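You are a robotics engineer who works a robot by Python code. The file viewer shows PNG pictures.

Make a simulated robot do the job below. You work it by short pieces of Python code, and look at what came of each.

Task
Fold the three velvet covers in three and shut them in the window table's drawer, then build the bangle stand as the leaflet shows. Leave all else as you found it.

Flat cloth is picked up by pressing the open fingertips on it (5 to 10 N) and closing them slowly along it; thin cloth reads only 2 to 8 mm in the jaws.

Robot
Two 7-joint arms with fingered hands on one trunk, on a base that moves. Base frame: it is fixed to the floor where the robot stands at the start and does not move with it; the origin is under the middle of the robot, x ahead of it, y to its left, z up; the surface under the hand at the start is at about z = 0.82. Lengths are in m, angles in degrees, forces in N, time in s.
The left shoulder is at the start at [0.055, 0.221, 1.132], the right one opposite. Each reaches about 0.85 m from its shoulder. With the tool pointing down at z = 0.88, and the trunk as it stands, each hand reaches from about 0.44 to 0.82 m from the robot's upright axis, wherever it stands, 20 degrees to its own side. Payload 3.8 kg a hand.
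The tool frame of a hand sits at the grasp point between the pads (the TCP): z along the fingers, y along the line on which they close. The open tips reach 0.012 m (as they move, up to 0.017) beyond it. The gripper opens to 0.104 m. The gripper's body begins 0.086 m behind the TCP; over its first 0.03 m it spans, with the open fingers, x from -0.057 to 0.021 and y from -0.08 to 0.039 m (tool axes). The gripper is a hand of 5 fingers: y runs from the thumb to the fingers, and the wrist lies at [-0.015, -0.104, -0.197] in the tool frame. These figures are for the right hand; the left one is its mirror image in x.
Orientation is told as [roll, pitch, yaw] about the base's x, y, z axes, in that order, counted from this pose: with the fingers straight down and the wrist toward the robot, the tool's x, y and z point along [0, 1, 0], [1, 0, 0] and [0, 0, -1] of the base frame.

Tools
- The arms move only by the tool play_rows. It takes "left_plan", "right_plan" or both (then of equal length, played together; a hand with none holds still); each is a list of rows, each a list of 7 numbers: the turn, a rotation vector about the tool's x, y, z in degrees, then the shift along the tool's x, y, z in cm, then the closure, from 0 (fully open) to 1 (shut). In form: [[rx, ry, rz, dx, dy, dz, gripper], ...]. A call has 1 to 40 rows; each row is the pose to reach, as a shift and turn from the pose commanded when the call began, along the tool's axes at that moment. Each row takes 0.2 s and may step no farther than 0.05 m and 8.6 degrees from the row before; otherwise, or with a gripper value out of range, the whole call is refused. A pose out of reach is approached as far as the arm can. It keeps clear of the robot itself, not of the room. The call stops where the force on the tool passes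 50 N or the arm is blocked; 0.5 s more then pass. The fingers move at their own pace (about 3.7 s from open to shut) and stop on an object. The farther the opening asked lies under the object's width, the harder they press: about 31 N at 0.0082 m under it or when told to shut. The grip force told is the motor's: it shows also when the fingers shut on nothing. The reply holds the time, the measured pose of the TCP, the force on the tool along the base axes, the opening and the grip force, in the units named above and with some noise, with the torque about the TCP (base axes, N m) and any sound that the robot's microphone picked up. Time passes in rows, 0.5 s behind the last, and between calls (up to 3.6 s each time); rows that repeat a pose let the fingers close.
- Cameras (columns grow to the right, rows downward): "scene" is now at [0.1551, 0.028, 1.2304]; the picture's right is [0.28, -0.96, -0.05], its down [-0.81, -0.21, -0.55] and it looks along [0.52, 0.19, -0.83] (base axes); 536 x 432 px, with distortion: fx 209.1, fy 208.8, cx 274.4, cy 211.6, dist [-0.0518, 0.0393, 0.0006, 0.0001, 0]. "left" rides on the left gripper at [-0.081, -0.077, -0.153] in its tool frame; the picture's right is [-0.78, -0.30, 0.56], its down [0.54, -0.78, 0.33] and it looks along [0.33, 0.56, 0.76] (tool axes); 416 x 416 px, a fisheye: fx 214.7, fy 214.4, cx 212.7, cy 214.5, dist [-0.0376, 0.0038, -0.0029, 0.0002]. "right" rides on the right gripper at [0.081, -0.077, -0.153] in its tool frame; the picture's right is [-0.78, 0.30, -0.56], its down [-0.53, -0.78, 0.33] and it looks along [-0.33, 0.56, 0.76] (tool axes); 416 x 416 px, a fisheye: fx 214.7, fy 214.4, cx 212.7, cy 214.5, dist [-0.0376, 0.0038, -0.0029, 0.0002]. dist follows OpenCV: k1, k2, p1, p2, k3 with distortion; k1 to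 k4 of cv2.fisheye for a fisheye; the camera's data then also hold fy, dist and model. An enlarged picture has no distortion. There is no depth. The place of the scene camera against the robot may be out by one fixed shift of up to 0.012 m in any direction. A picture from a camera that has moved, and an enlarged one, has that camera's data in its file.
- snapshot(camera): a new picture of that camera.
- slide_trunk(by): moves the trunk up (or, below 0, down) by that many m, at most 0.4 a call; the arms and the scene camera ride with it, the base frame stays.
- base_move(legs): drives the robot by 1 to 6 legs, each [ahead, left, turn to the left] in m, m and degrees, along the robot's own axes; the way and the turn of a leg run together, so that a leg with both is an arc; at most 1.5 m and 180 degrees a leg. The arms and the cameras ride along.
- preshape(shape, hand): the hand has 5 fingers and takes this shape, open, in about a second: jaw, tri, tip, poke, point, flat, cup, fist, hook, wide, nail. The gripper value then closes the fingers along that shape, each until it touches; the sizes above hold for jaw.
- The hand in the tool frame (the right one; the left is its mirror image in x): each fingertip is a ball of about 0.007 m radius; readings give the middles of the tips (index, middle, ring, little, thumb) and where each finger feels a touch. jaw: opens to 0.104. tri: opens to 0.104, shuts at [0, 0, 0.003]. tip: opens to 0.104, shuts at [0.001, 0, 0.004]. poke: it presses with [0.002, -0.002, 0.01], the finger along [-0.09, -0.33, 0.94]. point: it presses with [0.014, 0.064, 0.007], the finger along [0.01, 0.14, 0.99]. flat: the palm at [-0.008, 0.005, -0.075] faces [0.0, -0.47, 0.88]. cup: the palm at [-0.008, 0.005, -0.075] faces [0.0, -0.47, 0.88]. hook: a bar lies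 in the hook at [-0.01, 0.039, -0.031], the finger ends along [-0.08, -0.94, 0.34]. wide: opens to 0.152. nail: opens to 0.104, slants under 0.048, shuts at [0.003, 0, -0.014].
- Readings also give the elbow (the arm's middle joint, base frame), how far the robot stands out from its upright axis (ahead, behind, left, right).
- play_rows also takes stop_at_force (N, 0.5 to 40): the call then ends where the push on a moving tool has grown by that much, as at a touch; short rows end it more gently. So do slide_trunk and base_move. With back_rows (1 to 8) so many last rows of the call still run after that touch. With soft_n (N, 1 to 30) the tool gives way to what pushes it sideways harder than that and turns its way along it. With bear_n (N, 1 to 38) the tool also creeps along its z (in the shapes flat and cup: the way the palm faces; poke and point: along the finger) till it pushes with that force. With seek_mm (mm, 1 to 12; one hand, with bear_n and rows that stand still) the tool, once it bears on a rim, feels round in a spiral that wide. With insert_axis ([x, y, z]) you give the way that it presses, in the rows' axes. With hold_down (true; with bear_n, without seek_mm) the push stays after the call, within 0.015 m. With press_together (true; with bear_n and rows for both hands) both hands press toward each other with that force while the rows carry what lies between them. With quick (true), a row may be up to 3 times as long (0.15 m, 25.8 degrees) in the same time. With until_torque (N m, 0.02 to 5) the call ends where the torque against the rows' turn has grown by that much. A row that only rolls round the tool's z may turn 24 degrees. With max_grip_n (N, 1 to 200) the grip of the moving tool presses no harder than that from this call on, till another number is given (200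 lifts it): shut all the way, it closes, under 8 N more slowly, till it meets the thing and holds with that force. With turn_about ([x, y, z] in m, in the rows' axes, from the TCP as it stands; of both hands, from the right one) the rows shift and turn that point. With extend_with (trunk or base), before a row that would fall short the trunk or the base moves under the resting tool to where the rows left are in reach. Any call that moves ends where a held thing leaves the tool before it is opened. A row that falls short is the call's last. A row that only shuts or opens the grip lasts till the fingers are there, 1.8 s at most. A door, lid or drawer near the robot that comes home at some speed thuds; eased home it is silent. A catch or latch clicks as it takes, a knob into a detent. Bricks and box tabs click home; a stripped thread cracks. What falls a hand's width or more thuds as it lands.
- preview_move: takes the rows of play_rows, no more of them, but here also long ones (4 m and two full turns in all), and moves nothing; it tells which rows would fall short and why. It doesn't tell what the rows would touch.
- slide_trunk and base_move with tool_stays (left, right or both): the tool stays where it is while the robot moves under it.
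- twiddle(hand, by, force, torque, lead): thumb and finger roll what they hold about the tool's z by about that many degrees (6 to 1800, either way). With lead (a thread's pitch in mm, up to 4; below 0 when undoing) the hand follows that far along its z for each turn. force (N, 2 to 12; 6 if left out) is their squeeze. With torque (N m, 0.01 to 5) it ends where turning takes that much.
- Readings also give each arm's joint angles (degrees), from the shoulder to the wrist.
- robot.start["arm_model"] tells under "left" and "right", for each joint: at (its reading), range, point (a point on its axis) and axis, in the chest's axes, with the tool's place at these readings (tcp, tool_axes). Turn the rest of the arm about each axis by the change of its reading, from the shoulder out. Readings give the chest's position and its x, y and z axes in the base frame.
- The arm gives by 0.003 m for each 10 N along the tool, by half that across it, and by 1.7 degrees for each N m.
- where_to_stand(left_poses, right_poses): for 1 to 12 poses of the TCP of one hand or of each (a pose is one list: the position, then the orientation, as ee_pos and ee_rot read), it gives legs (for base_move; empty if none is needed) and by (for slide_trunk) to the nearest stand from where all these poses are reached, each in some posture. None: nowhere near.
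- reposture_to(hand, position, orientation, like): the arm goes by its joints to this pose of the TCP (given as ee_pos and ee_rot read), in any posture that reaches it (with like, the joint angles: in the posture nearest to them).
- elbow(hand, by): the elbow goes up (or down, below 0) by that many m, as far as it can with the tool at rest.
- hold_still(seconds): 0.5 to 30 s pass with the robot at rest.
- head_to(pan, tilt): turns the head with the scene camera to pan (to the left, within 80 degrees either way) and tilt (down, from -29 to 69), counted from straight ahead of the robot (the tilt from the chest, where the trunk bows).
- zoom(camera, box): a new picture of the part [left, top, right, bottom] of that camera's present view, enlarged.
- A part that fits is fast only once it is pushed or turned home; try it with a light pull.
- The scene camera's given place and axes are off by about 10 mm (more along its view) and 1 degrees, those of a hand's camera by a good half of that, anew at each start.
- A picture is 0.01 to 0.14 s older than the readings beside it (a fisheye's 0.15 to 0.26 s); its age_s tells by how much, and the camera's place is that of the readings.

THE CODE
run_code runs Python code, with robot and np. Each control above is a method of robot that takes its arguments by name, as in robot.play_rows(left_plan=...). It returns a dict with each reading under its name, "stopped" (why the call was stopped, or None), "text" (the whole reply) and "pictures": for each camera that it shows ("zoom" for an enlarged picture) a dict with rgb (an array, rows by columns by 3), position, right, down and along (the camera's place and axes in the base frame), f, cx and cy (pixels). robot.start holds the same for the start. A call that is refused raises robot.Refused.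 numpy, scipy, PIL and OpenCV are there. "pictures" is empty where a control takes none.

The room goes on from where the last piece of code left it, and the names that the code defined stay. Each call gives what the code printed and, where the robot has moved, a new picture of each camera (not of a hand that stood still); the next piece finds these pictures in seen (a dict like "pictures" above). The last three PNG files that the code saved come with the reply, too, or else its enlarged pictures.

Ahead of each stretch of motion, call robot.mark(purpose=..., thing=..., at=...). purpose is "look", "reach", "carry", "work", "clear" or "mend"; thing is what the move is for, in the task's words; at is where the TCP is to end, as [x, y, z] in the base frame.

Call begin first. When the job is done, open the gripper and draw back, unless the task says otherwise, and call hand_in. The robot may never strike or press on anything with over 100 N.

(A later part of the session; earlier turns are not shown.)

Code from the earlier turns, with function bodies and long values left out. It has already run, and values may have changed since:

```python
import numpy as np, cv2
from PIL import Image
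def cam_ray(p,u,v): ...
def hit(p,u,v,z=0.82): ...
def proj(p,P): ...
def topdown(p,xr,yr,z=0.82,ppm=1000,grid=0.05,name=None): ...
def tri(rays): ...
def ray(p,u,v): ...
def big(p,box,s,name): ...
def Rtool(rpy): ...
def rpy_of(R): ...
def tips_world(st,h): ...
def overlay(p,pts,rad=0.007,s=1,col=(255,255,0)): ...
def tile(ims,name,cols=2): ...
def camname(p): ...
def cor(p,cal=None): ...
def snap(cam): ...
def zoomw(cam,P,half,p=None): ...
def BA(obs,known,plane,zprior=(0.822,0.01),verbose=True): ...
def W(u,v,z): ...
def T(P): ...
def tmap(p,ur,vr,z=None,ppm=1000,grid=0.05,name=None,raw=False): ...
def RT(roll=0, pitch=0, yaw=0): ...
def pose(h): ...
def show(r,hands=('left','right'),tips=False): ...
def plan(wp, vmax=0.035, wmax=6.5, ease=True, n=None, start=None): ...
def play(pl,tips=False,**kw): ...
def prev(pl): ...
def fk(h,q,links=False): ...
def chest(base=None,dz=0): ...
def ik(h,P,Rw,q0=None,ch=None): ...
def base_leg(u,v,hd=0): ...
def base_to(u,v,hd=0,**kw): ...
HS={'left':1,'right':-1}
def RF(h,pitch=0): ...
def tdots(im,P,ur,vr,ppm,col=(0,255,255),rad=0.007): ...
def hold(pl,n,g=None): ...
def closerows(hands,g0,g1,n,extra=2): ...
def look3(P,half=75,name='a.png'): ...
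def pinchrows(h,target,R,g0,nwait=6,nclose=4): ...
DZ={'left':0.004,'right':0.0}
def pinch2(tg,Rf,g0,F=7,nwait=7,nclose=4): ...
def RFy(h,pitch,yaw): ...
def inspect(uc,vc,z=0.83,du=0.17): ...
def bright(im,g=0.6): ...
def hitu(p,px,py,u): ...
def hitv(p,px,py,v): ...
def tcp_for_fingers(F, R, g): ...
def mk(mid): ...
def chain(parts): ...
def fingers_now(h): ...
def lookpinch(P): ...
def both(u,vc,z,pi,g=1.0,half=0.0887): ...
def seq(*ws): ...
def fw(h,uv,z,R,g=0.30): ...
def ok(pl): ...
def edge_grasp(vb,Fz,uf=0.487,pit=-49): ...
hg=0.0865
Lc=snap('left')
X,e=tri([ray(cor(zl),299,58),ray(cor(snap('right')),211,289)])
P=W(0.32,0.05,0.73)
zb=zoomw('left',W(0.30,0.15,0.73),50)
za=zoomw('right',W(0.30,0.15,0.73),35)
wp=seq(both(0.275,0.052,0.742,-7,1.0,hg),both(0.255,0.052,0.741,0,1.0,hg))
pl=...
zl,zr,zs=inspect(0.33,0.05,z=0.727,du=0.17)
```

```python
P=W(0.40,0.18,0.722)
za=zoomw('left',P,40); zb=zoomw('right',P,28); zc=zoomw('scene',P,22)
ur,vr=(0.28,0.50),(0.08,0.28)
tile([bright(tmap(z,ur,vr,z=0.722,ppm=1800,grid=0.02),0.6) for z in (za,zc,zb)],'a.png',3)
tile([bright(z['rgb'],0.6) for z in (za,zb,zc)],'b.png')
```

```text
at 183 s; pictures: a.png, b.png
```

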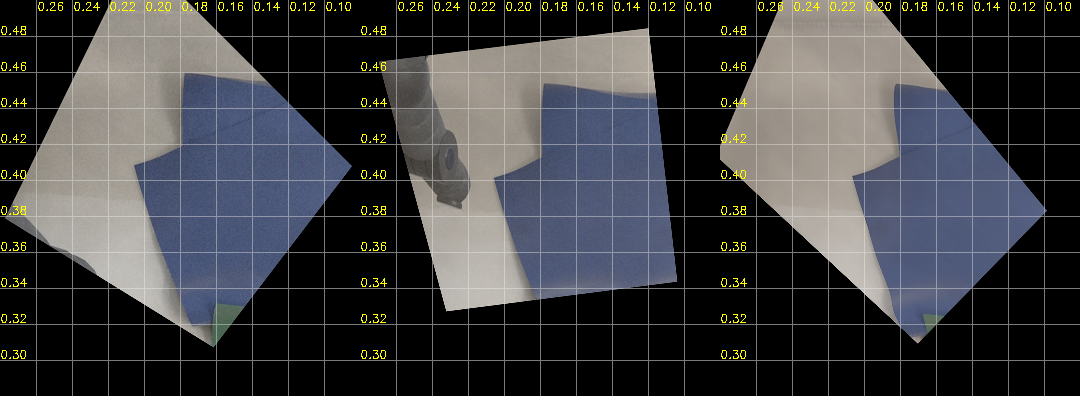

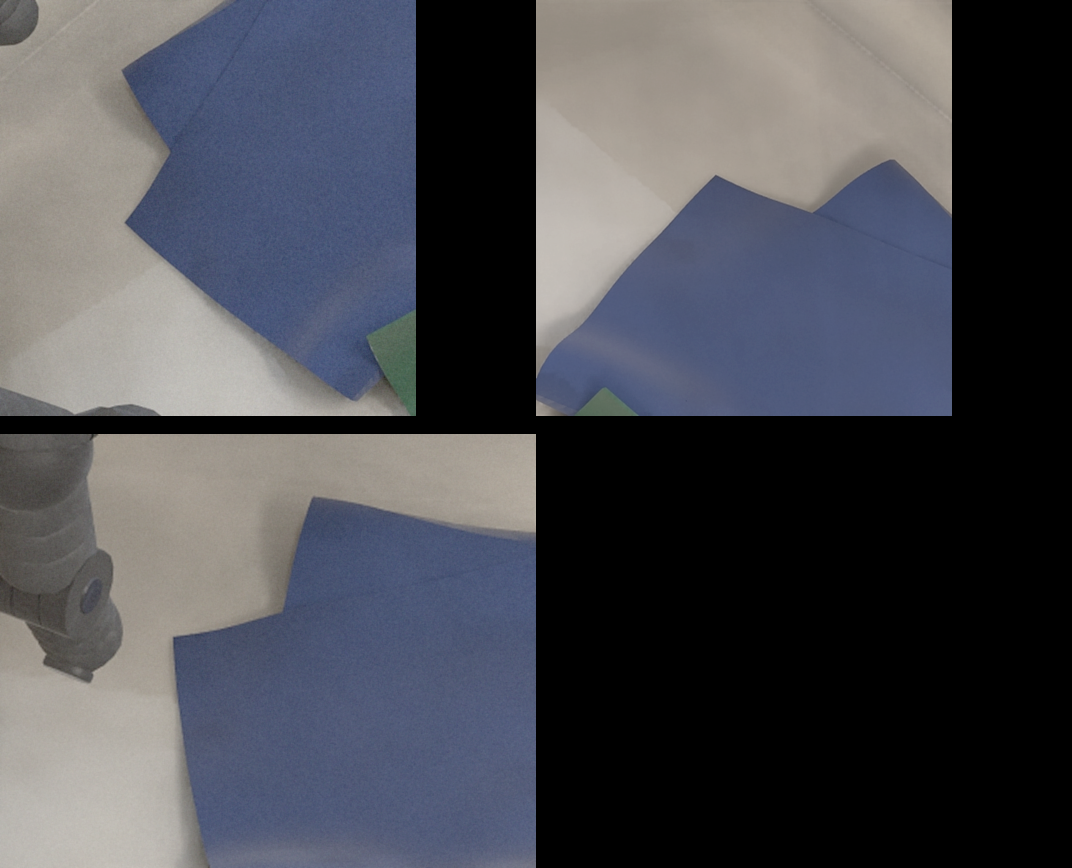

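```python
Rs_=RT(8,3,-9); idx=np.array([-0.006,0.043,0.004])
def ti(u,v,z): return (W(u,v,z)-Rs_@idx,Rs_,0.3)
robot.mark(purpose='mend',thing='blue velvet cover',at=ti(0.44,0.19,0.73)[0].tolist())
pl=plan({'left':[ti(0.392,0.19,0.80),ti(0.399,0.194,0.745)]},vmax=0.03)
if ok(pl):
    r=play(pl,tips=True)
    za=zoomw('left',W(0.40,0.19,0.73),45); zb=zoomw('right',W(0.40,0.19,0.73),28)
    tile([tdots(bright(tmap(z,ur,vr,z=0.721,ppm=1800,grid=0.02),0.6),tips_world(r,'left'),ur,vr,1800) for z in (za,zb)],'a.png',2)
```

```text
preview 7 rows: every row is in reach
t 185.1 stopped: None
  left uvz [0.3577 0.2061 0.7519] rpy [ 8.   2.8 -9.1] F [0.1, 0.0, 0.3] w 0.0717 g 0.0 q [42.0, 36.8, -50.4, 104.0, 22.1, -75.6, 38.4]
    tips [[-0.0061, 0.043, 0.0042], [0.0115, 0.0441, 0.0048], [0.0275, 0.0436, 0.0012], [0.0428, 0.0458, -0.0139], [-0.0005, -0.0449, 0.0034]]
  > left joints allow a turn about the tool's z of: [150.0, -70.0]
at 185 s; pictures: scene, left, a.png
```

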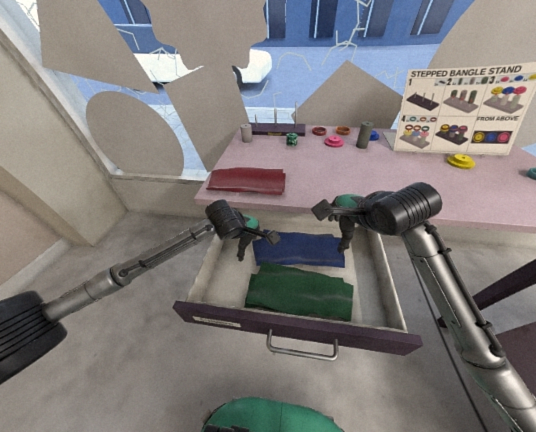

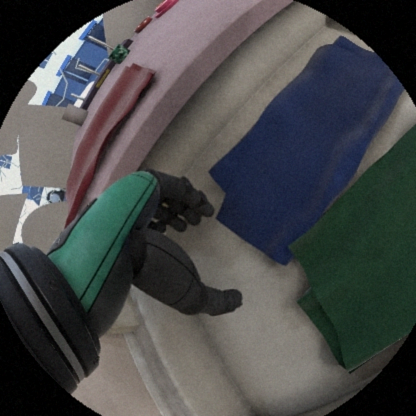

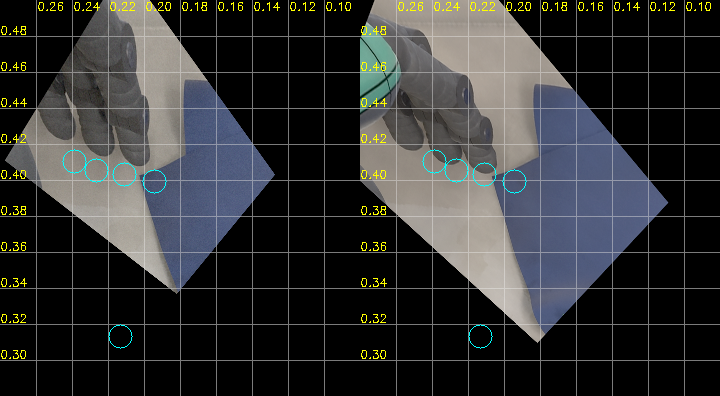

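```python
pl=chain([({'left':[ti(0.398,0.1915,0.737)]},dict(n=2),3),({'left':[ti(0.441,0.189,0.737)]},dict(n=6),0)])
if ok(pl):
    r=play(pl,bear_n=2,tips=True)
    za=zoomw('left',W(0.40,0.15,0.73),70); zb=zoomw('right',W(0.40,0.10,0.73),50); zc=zoomw('scene',W(0.35,0.06,0.73),65)
    tile([bright(z['rgb'],0.7) for z in (za,zb,zc)],'a.png')
```

```text
preview 11 rows: every row is in reach
t 187.7 stopped: None
  left uvz [0.399  0.2023 0.7378] rpy [ 7.9  3.1 -8.9] F [-0.4, 0.0, -0.1] w 0.0717 g 0.0 q [45.9, 31.0, -50.6, 92.0, 22.6, -71.6, 34.5]
    tips [[-0.0061, 0.043, 0.0042], [0.0115, 0.0441, 0.0048], [0.0275, 0.0436, 0.0012], [0.0428, 0.0458, -0.0139], [-0.0005, -0.0449, 0.0034]]
  > left joints allow a turn about the tool's z of: [110.0, -110.0]
at 188 s; pictures: scene, left, a.png
```

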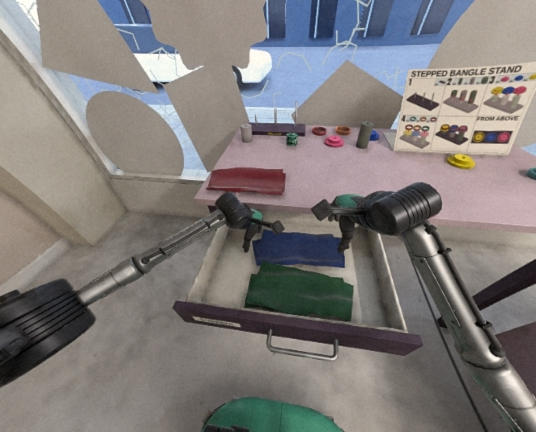

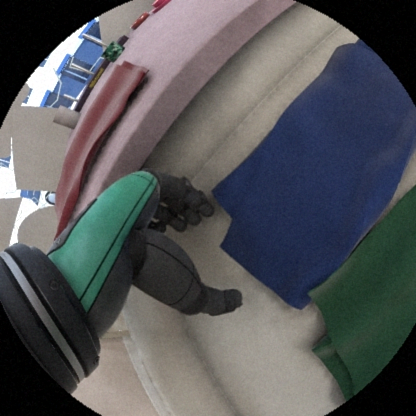

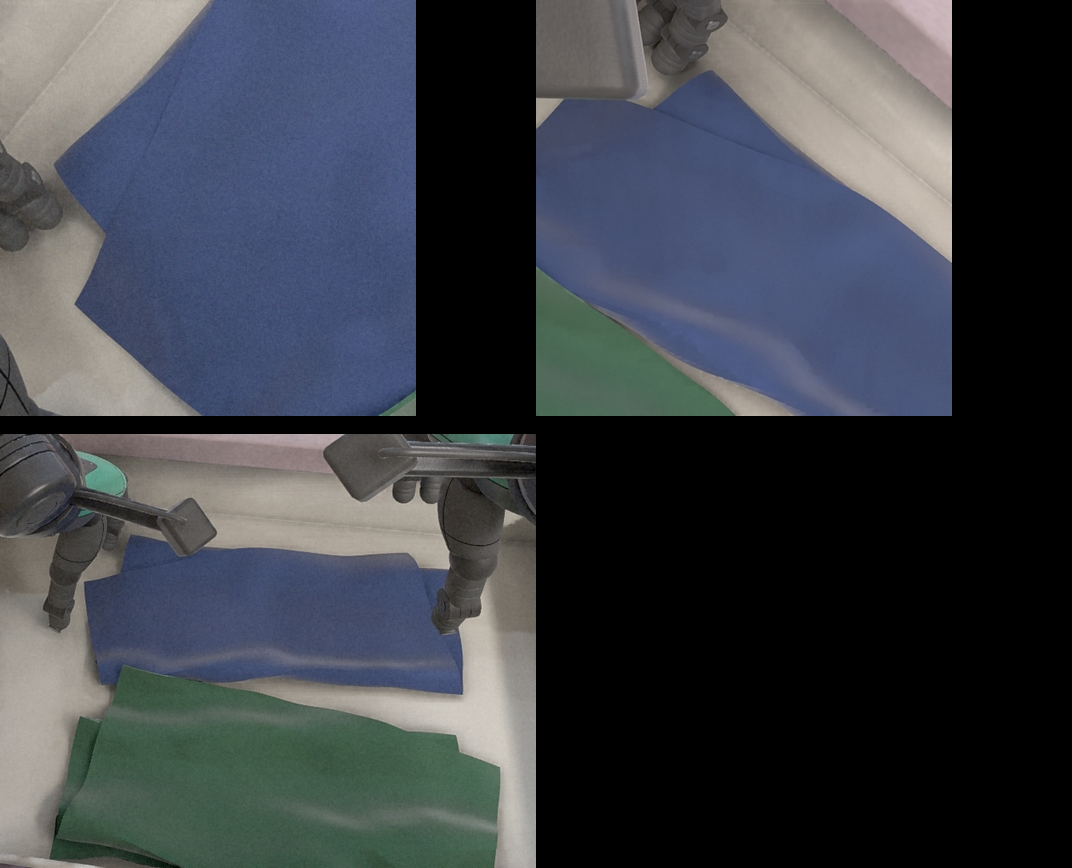

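```python
pl=plan({'left':[ti(0.425,0.192,0.742),ti(0.398,0.1915,0.736)]},n=4)
r=play(pl)
pl=plan({'left':[ti(0.398,0.1915,0.718)]},n=6,ease=False)
r=play(pl,stop_at_force=2,tips=True)
print(T(tips_world(r,'left')))
za=zoomw('left',W(0.40,0.19,0.725),40); zb=zoomw('right',W(0.40,0.19,0.725),25)
tile([bright(z['rgb'],0.7) for z in (za,zb)],'a.png')
```

```text
t 188.7 stopped: None
  left uvz [0.3571 0.2032 0.7437] rpy [ 8.   3.  -8.9] F [-0.1, -0.2, 0.4] w 0.0717 g 0.0 q [41.0, 35.7, -50.1, 103.0, 20.9, -75.1, 38.4]
  > left joints allow a turn about the tool's z of: [140.0, -110.0]
t 190.1 stopped: stopped in row 5 (left hand): the force on the tool changed by as much as was asked; the commanded pose now lies on the row's line, as far along as the tool got
  left uvz [0.3564 0.2028 0.737 ] rpy [ 8.   3.  -8.9] F [-0.2, 0.1, 0.8] w 0.0717 g 0.1 q [40.5, 35.5, -50.3, 102.4, 20.3, -74.3, 38.5]
    tips [[-0.0061, 0.0427, 0.004], [0.0115, 0.0441, 0.0048], [0.0275, 0.0436, 0.0012], [0.0428, 0.0458, -0.0139], [-0.0005, -0.0449, 0.0034]]
  > left joints allow a turn about the tool's z of: [140.0, -110.0]
  > stopped in row 5 (left hand): the force on the tool changed by as much as was asked; the commanded pose now lies on the row's line, as far along as the tool got
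[[0.3972 0.1909 0.7291]
 [0.4014 0.208  0.7305]
 [0.4037 0.2232 0.7362]
 [0.4091 0.2358 0.7529]
 [0.3118 0.2097 0.7369]]
at 190 s; pictures: scene, left, a.png
```

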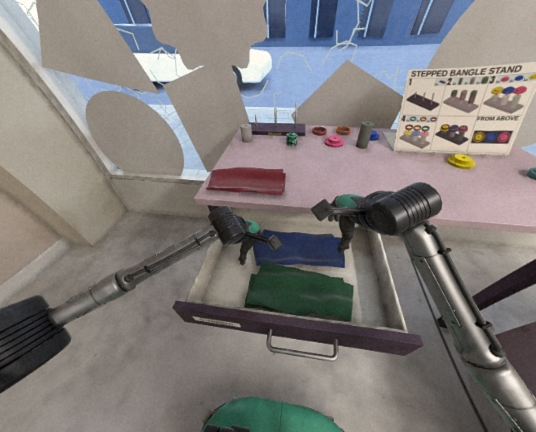

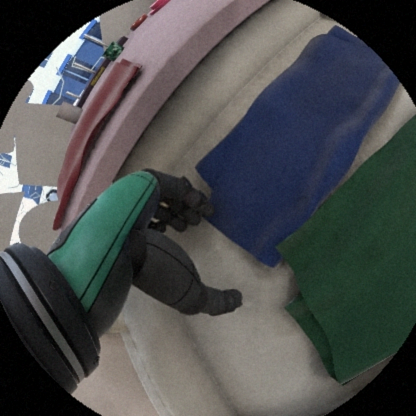

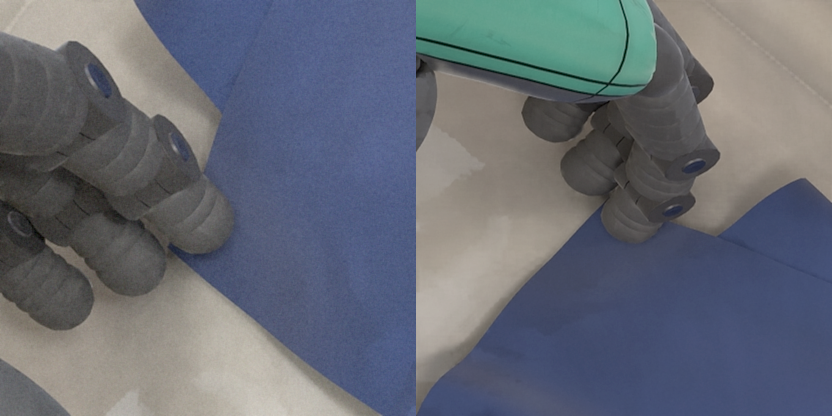

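```python
pl=chain([({'left':[ti(0.3975,0.1908,0.7278)]},dict(n=2),1),({'left':[ti(0.441,0.189,0.7278)]},dict(n=7),0)])
r=play(pl,bear_n=3,tips=True)
za=zoomw('left',W(0.40,0.15,0.73),70); zb=zoomw('right',W(0.40,0.10,0.73),50); zc=zoomw('scene',W(0.35,0.06,0.73),65)
tile([bright(z['rgb'],0.7) for z in (za,zb,zc)],'a.png')
```

```text
t 192.5 stopped: None
  left uvz [0.4003 0.2013 0.7367] rpy [ 8.3  2.7 -9.5] F [-0.8, -0.4, 3.6] w 0.0717 g 0.0 q [45.5, 30.4, -50.2, 91.7, 21.8, -71.3, 33.6]
    tips [[-0.0061, 0.0439, 0.0044], [0.0115, 0.0441, 0.0048], [0.0275, 0.0436, 0.0012], [0.0428, 0.0458, -0.0139], [-0.0005, -0.0449, 0.0034]]
  > left joints allow a turn about the tool's z of: [110.0, -110.0]
at 193 s; pictures: scene, left, a.png
```

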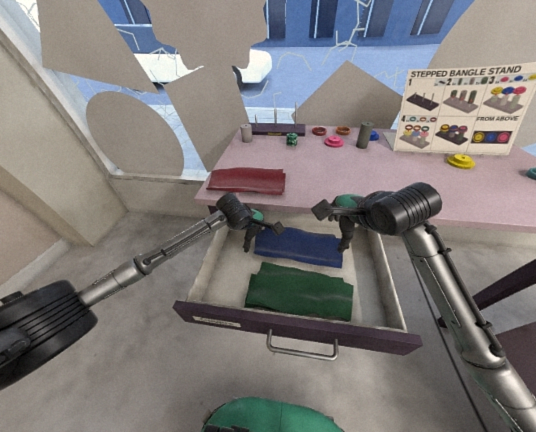

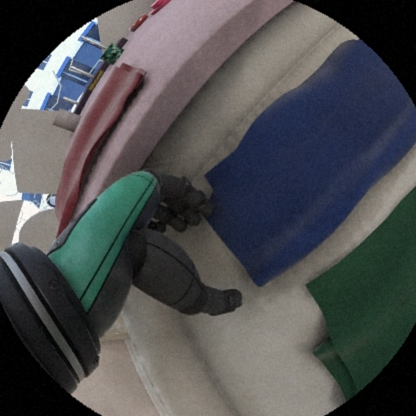

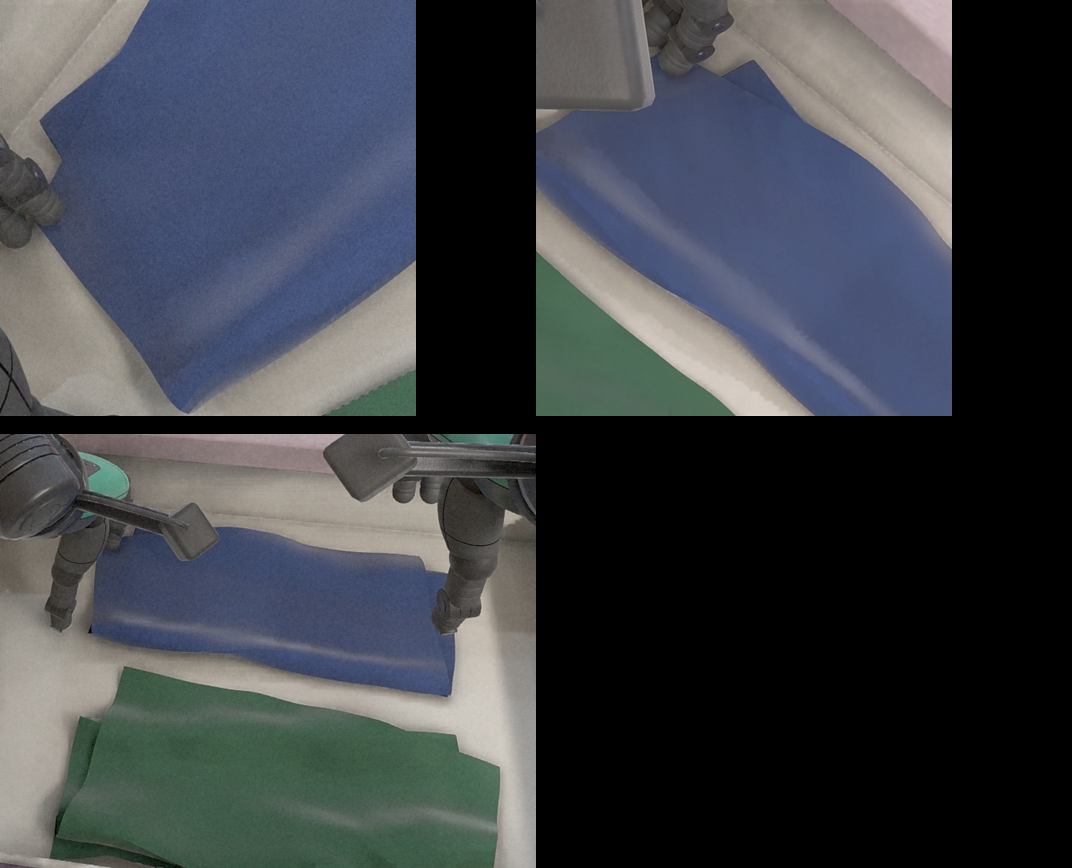

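```python
robot.mark(purpose='clear',thing='blue velvet cover',at=W(0.37,0.19,0.885).tolist())
pl=plan({'left':[(W(0.395,0.202,0.775),RT(5,1,-9),0.3),(W(0.37,0.185,0.885),RF('left',-3),0.3)]})
r=play(pl)
zl,zr,zs=inspect(0.35,0.05,z=0.727,du=0.17)
robot.mark(purpose='reach',thing='red velvet cover',at=W(0.535,0.16,0.84).tolist())
base_to(-0.17,0.19)
zg=zoomw('scene',W(0.58,0.255,0.83),55); zgl=zoomw('left',W(0.58,0.255,0.83),65); zgr=zoomw('right',W(0.58,0.255,0.83),65)
tile([tmap(p,(0.45,0.72),(0.05,0.45),z=0.826,ppm=1000) for p in (zgl,zg,zgr)],'c.png',3)
```

```text
t 194.4 stopped: None
  left uvz [0.3704 0.1855 0.8835] rpy [-3.8 -2.6 -8.7] F [0.0, 0.0, -0.3] w 0.0711 g 0.0 q [46.2, 38.2, -38.8, 114.4, 33.1, -80.9, 39.5]
  > left joints allow a turn about the tool's z of: [200.0, -50.0]
t 196.3 stopped: None
  left uvz [0.3697 0.3136 0.884 ] rpy [-4.1 -2.6 -8.4] F [-0.1, 0.1, -0.4] w 0.0711 g 0.1 q [46.0, 38.2, -38.6, 114.4, 33.2, -80.6, 39.6]
  right uvz [0.33   0.1023 0.8748] rpy [ 3.9 -4.1  9.3] F [0.0, 0.0, -0.4] w 0.0711 g 0.0 q [27.9, 17.5, -25.1, 122.4, 12.7, -90.5, 25.7]
leg [0.    0.127 0.2  ] base uv [-0.1763  0.1892] 0.1999999999999993 stands [0.61, 0.38, 0.46, 0.36]
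at 196 s; pictures: scene, right, left, a.png, b.png, c.png
```

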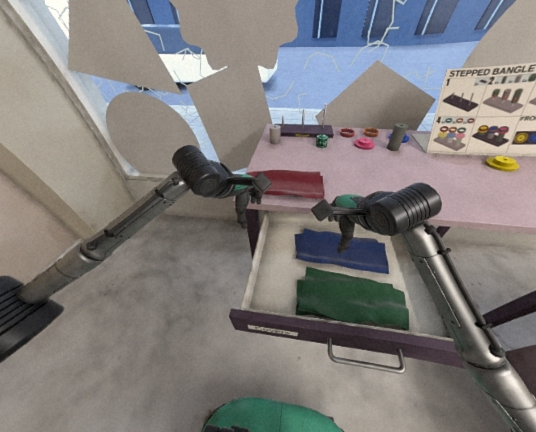

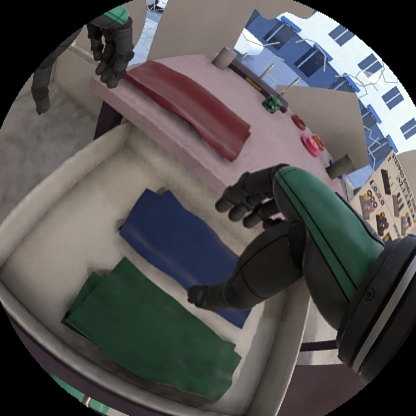

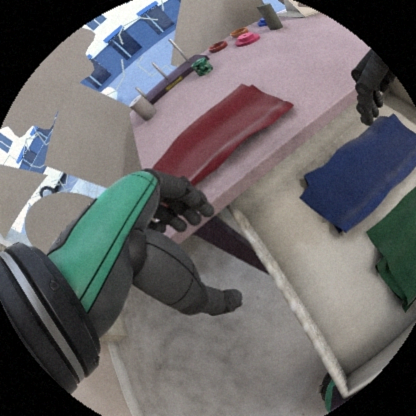

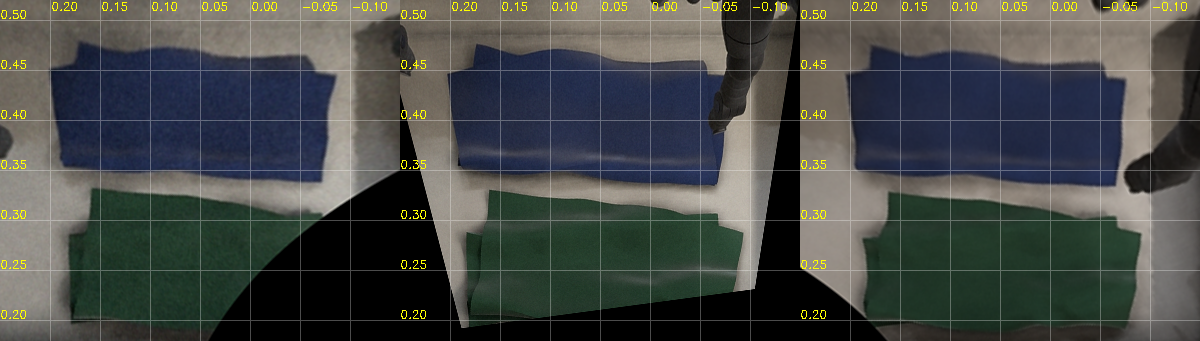

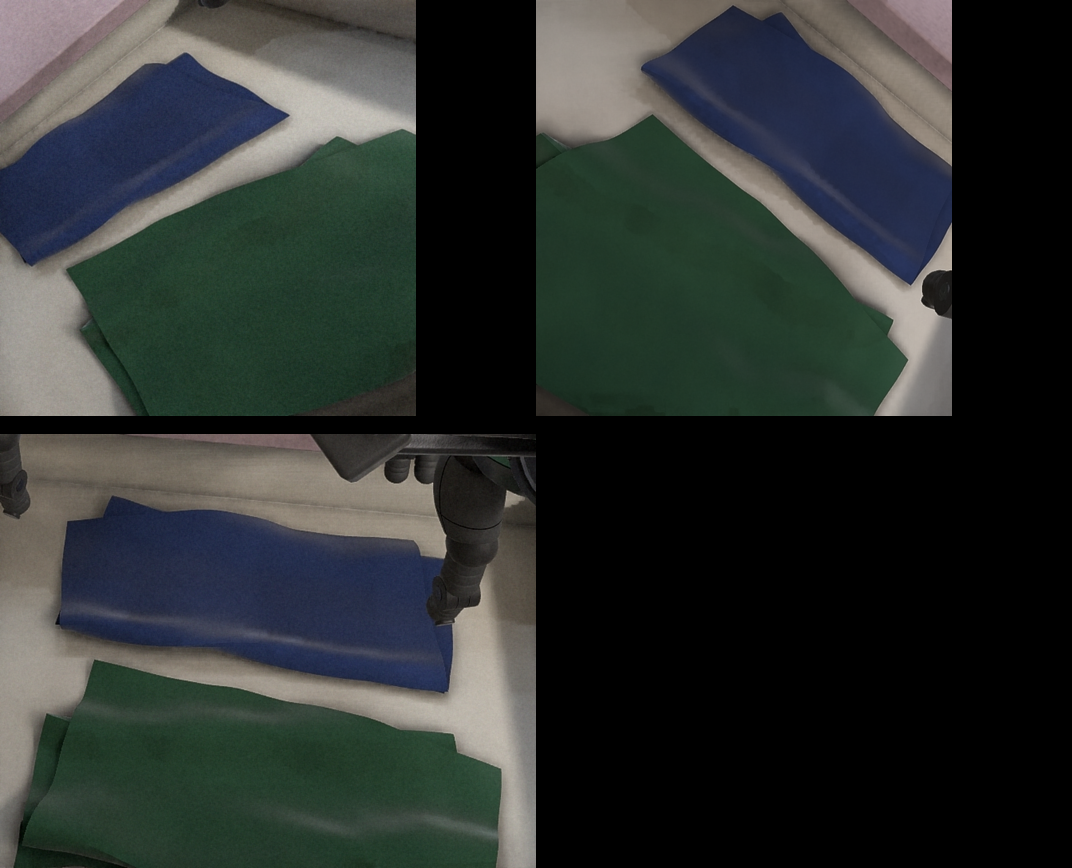

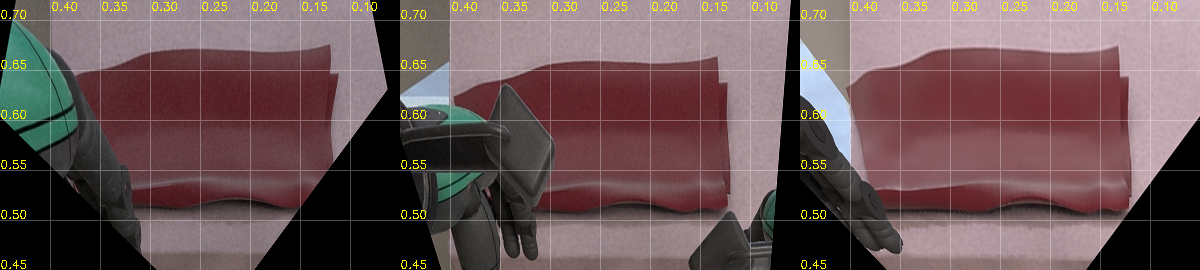

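```python
vb={'left':0.341,'right':0.165}; U0={'left':0.573,'right':0.578}; UF={'left':0.488,'right':0.488}
wp={h:[(W(0.46,vb[h]+HS[h]*0.006,0.885+DZ[h]),RF(h,-1),0.3),fw(h,(U0[h],vb[h]),0.852,RF(h,3))] for h in HS}
pl=plan(wp)
if ok(pl):
    r=play(pl)
    a={h:[fw(h,(U0[h],vb[h]),0.840,RF(h,3))] for h in HS}
    b={h:[fw(h,(0.528,vb[h]),0.840,RF(h,1)),fw(h,(UF[h],vb[h]),0.840,RF(h,-16))] for h in HS}
    pl=chain([(a,dict(n=2),5),(b,dict(vmax=0.012,wmax=3.5),0)])
    robot.mark(purpose='work',thing='red velvet cover',at=b['right'][-1][0].tolist())
    if ok(pl): r=play(pl,bear_n=3,tips=True)
PL=W(0.45,0.345,0.825); PR=W(0.45,0.16,0.82)
za=zoomw('right',PL,32); zb=zoomw('left',PL,45); zc=zoomw('left',PR,32); zd=zoomw('right',PR,45)
tile([bright(z['rgb']) for z in (za,zb,zc,zd)],'a.png')
tile([tmap(snap(c),(0.38,0.65),(0.05,0.45),z=0.82,ppm=1000) for c in ('left','scene','right')],'b.png',3)
print([T(fingers_now(h)) for h in HS])
```

```text
preview 9 rows: every row is in reach
t 198.7 stopped: None
  left uvz [0.5302 0.3477 0.8615] rpy [-4.1  3.  -9. ] F [-0.4, -0.1, -0.1] w 0.0711 g 0.0 q [67.3, 20.3, -40.3, 61.5, 41.0, -68.7, 14.8]
  right uvz [0.5354 0.1587 0.8578] rpy [4.1 3.  8.9] F [0.3, 0.2, -0.9] w 0.0711 g 0.1 q [69.9, 2.5, -38.9, 50.9, 27.3, -68.2, 21.6]
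  > left joints allow a turn about the tool's z of: [40.0, -70.0]
  > right joints allow a turn about the tool's z of: [40.0, -40.0]
preview 19 rows: every row is in reach
t 203.0 stopped: None
  left uvz [0.4454 0.3479 0.8267] rpy [ -3.7 -15.9  -8.8] F [0.4, -0.3, 1.0] w 0.0703 g 0.1 q [39.3, 36.8, -37.5, 101.4, 21.1, -55.6, 33.9]
    tips [[-0.0062, 0.043, 0.0039], [0.0115, 0.0426, 0.0033], [0.0275, 0.0436, 0.0012], [0.0428, 0.0458, -0.0139], [-0.0005, -0.0449, 0.0034]]
  right uvz [0.4451 0.1586 0.8233] rpy [  3.8 -16.2   9.1] F [0.2, 0.3, 0.5] w 0.0707 g 0.0 q [42.3, 18.0, -43.3, 95.4, 5.1, -63.0, 39.2]
    tips [[0.0059, 0.0439, 0.0038], [-0.0112, 0.043, 0.0041], [-0.0282, 0.0444, -0.0002], [-0.0413, 0.0452, -0.0131], [-0.0003, -0.0453, 0.0031]]
  > left joints allow a turn about the tool's z of: [180.0, -180.0]
  > right joints allow a turn about the tool's z of: [130.0, -130.0]
[array([0.4876, 0.341 , 0.835 ]), array([0.4873, 0.1657, 0.8319])]
at 204 s; pictures: scene, right, left, a.png, b.png
```

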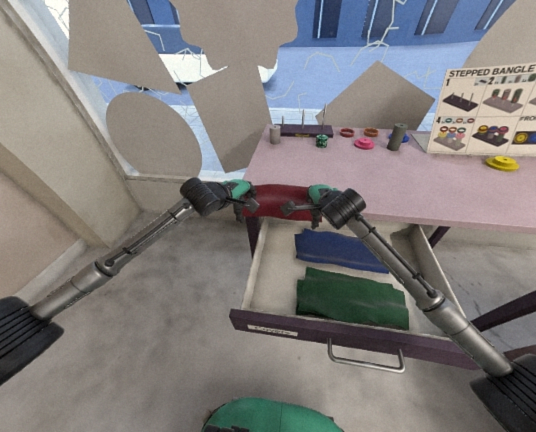

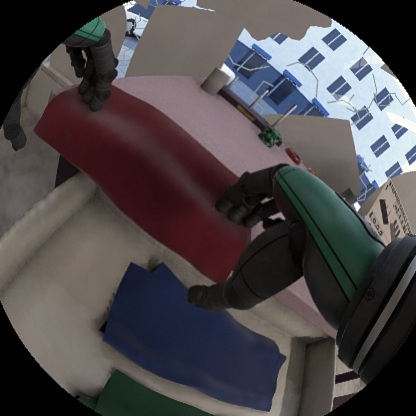

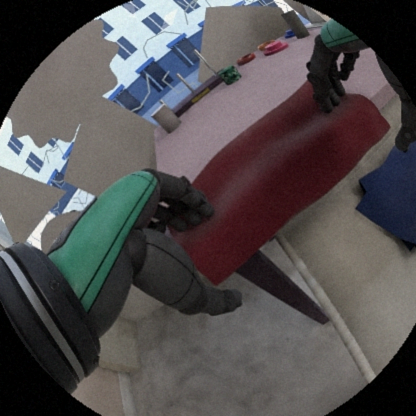

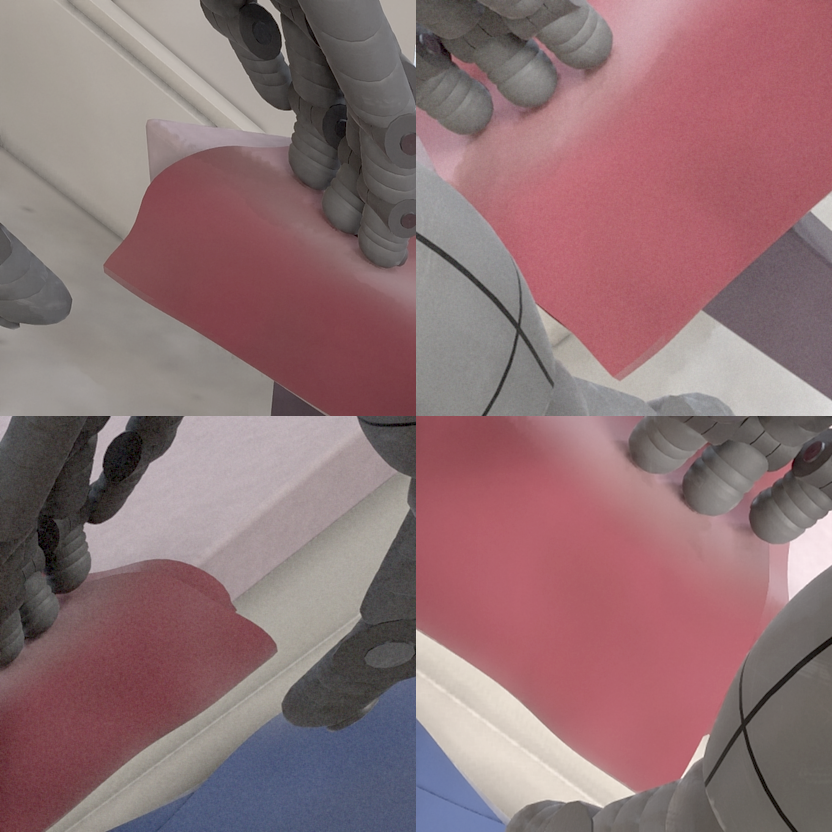

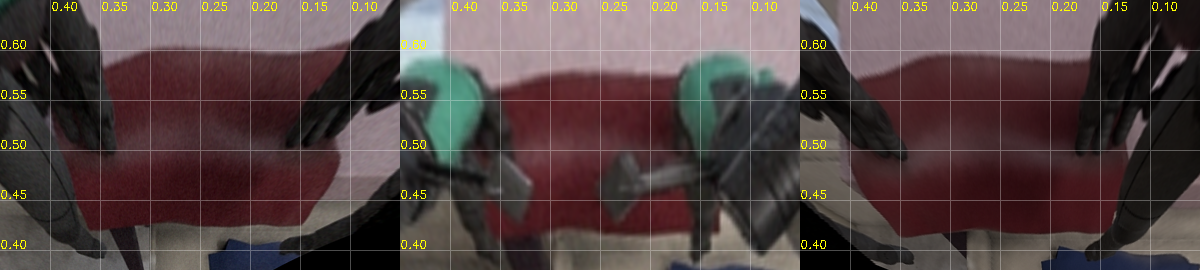

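```python
X,e=tri([ray(cor(za),104,268),ray(cor(zb),619-416,379)]); print(T(X),e)
print(hitv(zc,277,648-416,0.122),hitv(zc,236,610-416,0.12))
Fz={h:fingers_now(h)[2] for h in HS}
pl=edge_grasp(vb,Fz,0.497,-53)
if ok(pl) and T(X)[2]>0.785:
    robot.mark(purpose='reach',thing='red velvet cover',at=W(0.453,0.163,0.832).tolist())
    r=play(pl,tips=True)
    lookpinch(None)
```

```text
[0.4269 0.3673 0.8062] [0.0019183616305407819, 0.0019183616305409664]
[0.4439 0.122  0.7964] [0.4576 0.12   0.8077]
preview 20 rows: every row is in reach
t 208.5 stopped: None
  left uvz [0.4532 0.343  0.8383] rpy [ -4.5 -46.1  -8.9] F [0.3, -1.2, 0.0] w 0.0018 g 30.8 q [17.8, 27.2, -25.1, 103.4, -23.0, -24.8, 48.0]
    tips [[-0.0059, 0.0095, 0.0051], [0.0105, 0.009, 0.0029], [0.028, 0.0043, 0.0001], [0.0421, 0.0052, -0.0122], [-0.0007, -0.0062, 0.0017]]
  right uvz [0.4531 0.1628 0.835 ] rpy [  4.3 -45.9   9. ] F [-0.2, 1.1, 1.1] w 0.0049 g 30.8 q [27.6, 16.8, -41.8, 97.0, -40.1, -37.7, 60.8]
    tips [[0.0041, 0.01, 0.0032], [-0.0096, 0.0073, 0.0023], [-0.0286, 0.0041, 0.0015], [-0.042, 0.0064, -0.0119], [0.0001, -0.0043, 0.0015]]
  > left_mean force: [0.18, -1.14, -0.12]
  > right_mean force: [-0.3, 0.99, 0.8]
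  > left joints allow a turn about the tool's z of: [310.0, -50.0]
  > right joints allow a turn about the tool's z of: [50.0, -100.0]
at 209 s; pictures: scene, right, left, a.png
```

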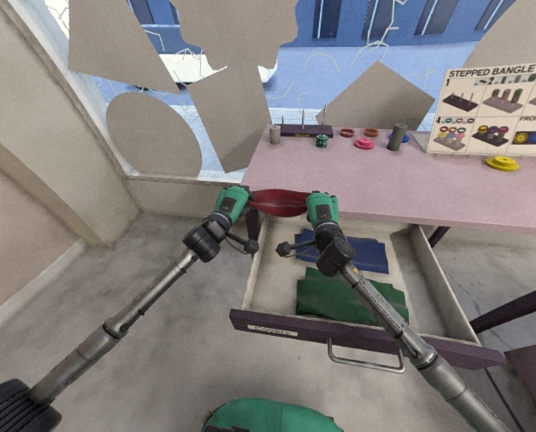

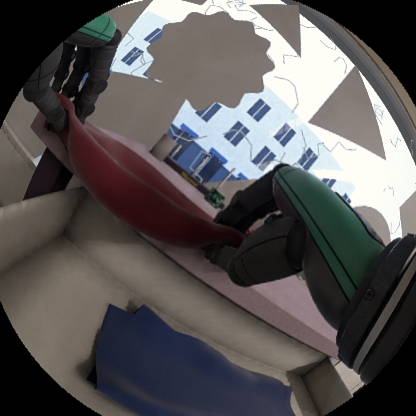

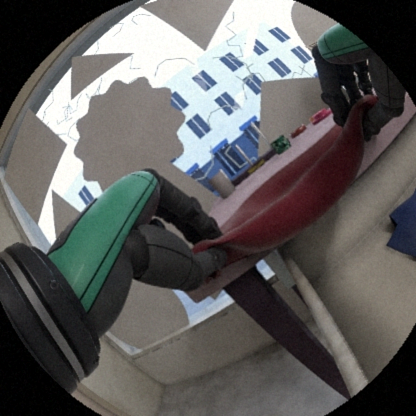

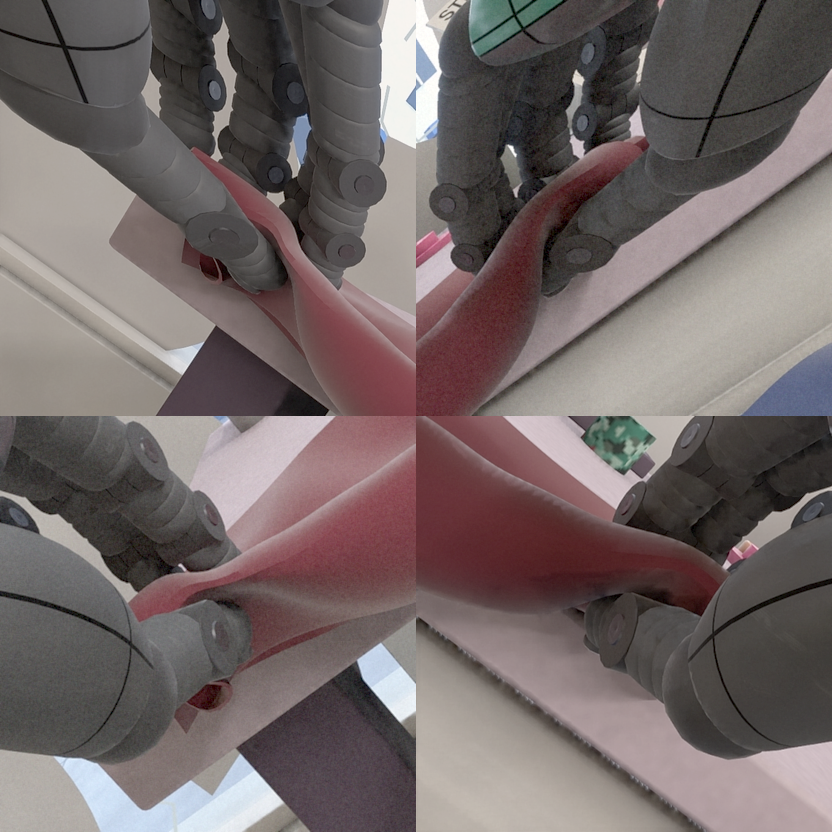

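```python
za=zoomw('right',W(0.46,0.35,0.822),18); zb=zoomw('left',W(0.46,0.35,0.822),32); zc=zoomw('left',W(0.46,0.17,0.822),20); zd=zoomw('right',W(0.46,0.17,0.822),32)
ze=zoomw('left',W(0.46,0.28,0.82),45); zf=zoomw('right',W(0.46,0.25,0.82),45)
tile([bright(z['rgb'],0.45) for z in (za,zb,ze,zc,zd,zf)],'a.png',3)
```

```text
at 209 s; pictures: a.png
```

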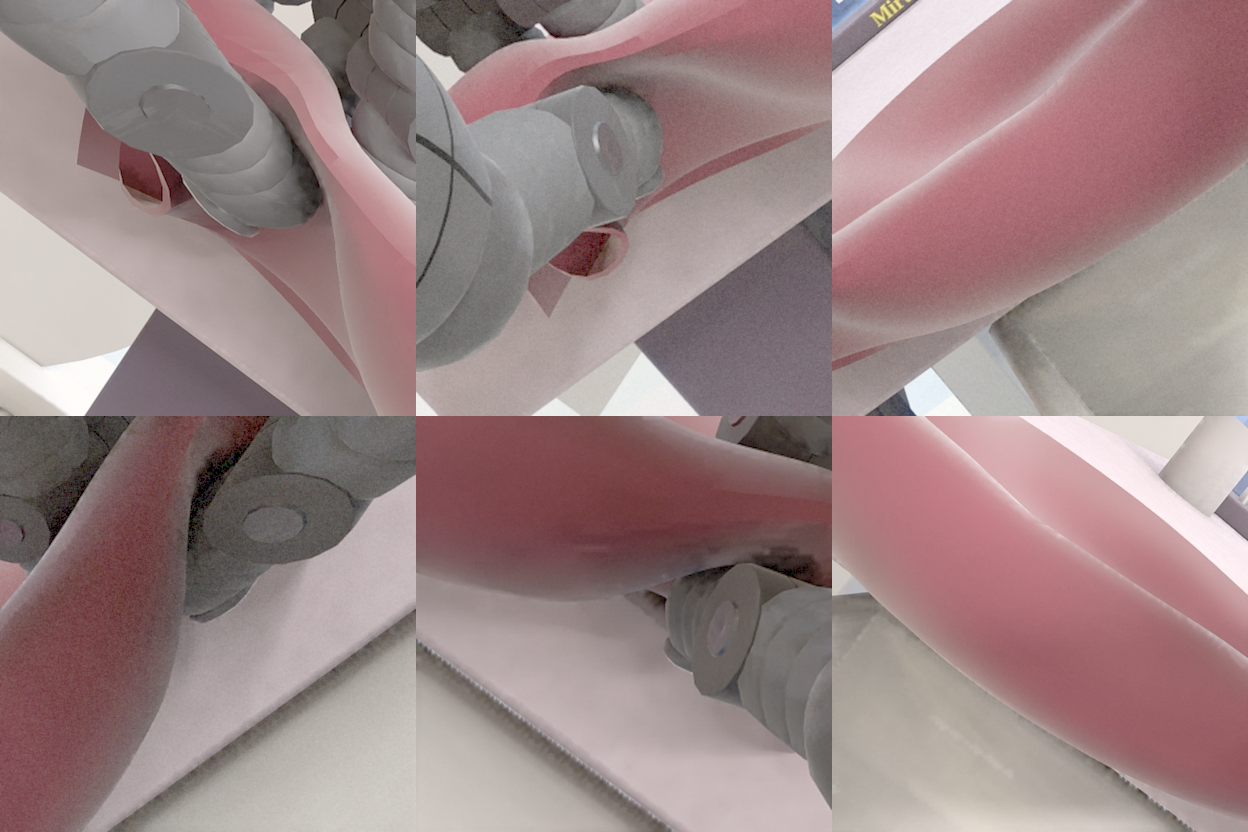

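```python
for a,b in [((za,145,185),(zb,590-416,252)),((za,77,163),(zb,550-416,317))]:
    X,e=tri([ray(cor(a[0]),*a[1:]),ray(cor(b[0]),*b[1:])]); print(T(X),np.round(e,4))
edge=[W(0.47,v,z) for v in np.arange(0.12,0.405,0.01) for z in (0.821,0.795)]
tile([overlay(cor(dict(z,rgb=bright(z['rgb'],0.45))),edge,0.0004) for z in (za,zb,ze,zc,zd,zf)],'a.png',3)
```

```text
[0.4493 0.3553 0.8217] [0. 0.]
[0.4539 0.3683 0.8161] [0.0003 0.0003]
at 209 s; pictures: a.png
```

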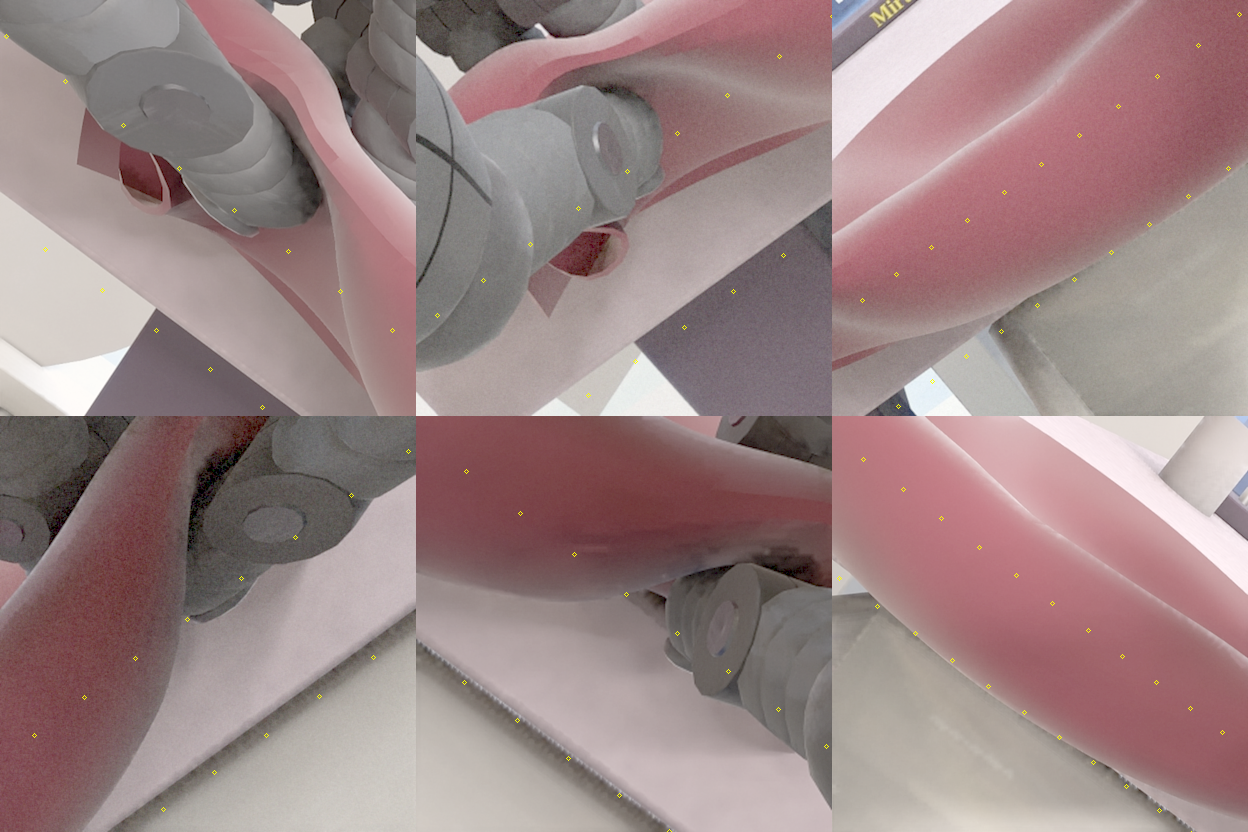

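```python
def wF(h,u,dz,pi,g,v=None): 
    R=RF(h,pi); return (tcp_for_fingers(W(u,vb[h] if v is None else v,Fz[h]+dz),R,g),R,g)
robot.mark(purpose='mend',thing='red velvet cover',at=W(0.453,0.343,0.838).tolist())
pl=plan({'left':[wF('left',0.472,0.008,-46,0.70),wF('left',0.485,0.003,-46,0.40)]},n=11,ease=False)
if ok(pl): r=play(pl,tips=True)
za=zoomw('right',W(0.455,0.35,0.81),26); zb=zoomw('left',W(0.455,0.35,0.81),45); ze=zoomw('left',W(0.46,0.28,0.81),60); zf=zoomw('right',W(0.46,0.27,0.81),50)
tile([bright(z['rgb'],0.5) for z in (za,zb,zf,ze)],'a.png',2)
```

```text
preview 11 rows: every row is in reach
t 211.4 stopped: None
  left uvz [0.4567 0.3469 0.8132] rpy [ -3.8 -46.   -8.9] F [-0.1, -0.6, -0.5] w 0.0602 g 0.1 q [16.7, 24.5, -23.9, 99.3, -27.3, -21.3, 49.3]
    tips [[-0.0068, 0.0379, 0.0037], [0.0107, 0.0379, 0.0044], [0.0269, 0.0388, 0.0012], [0.0426, 0.0413, -0.0121], [0.0008, -0.0392, 0.0023]]
  > left joints allow a turn about the tool's z of: [310.0, -40.0]
at 211 s; pictures: scene, left, a.png
```

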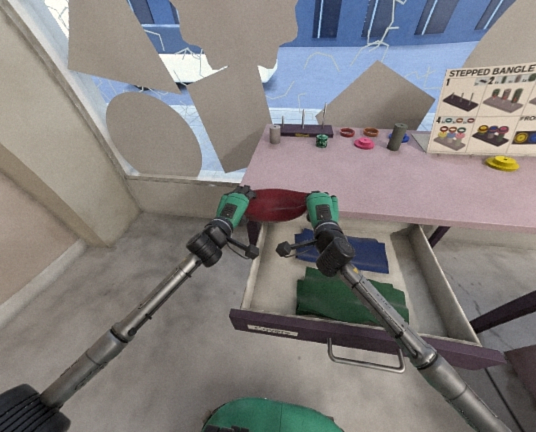

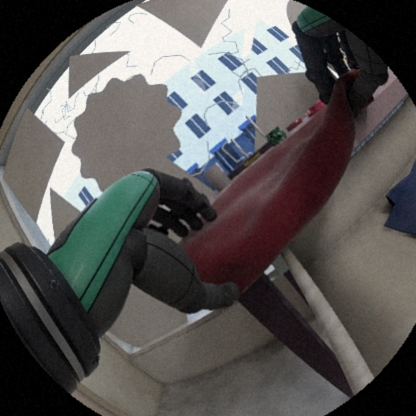

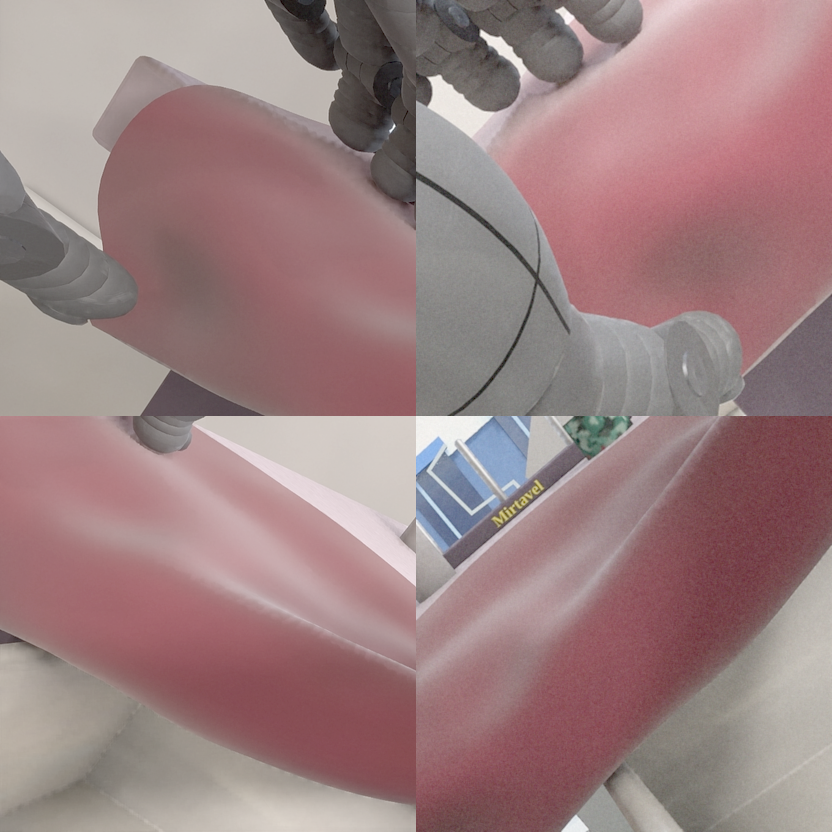

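```python
print(hitv(za,92,322,0.365),hitv(za,92,322,0.375))
zs=zoomw('scene',W(0.48,0.27,0.82),45); zr=zoomw('right',W(0.52,0.33,0.83),50); zl=zoomw('left',W(0.52,0.30,0.83),60)
tile([bright(zs['rgb'],0.6),bright(tmap(zs,(0.40,0.65),(0.1,0.42),z=0.826,ppm=1600),0.6),bright(zr['rgb'],0.6),bright(zl['rgb'],0.6)],'a.png')
```

```text
[0.4492 0.365  0.7691] [0.4602 0.375  0.762 ]
at 211 s; pictures: a.png
```

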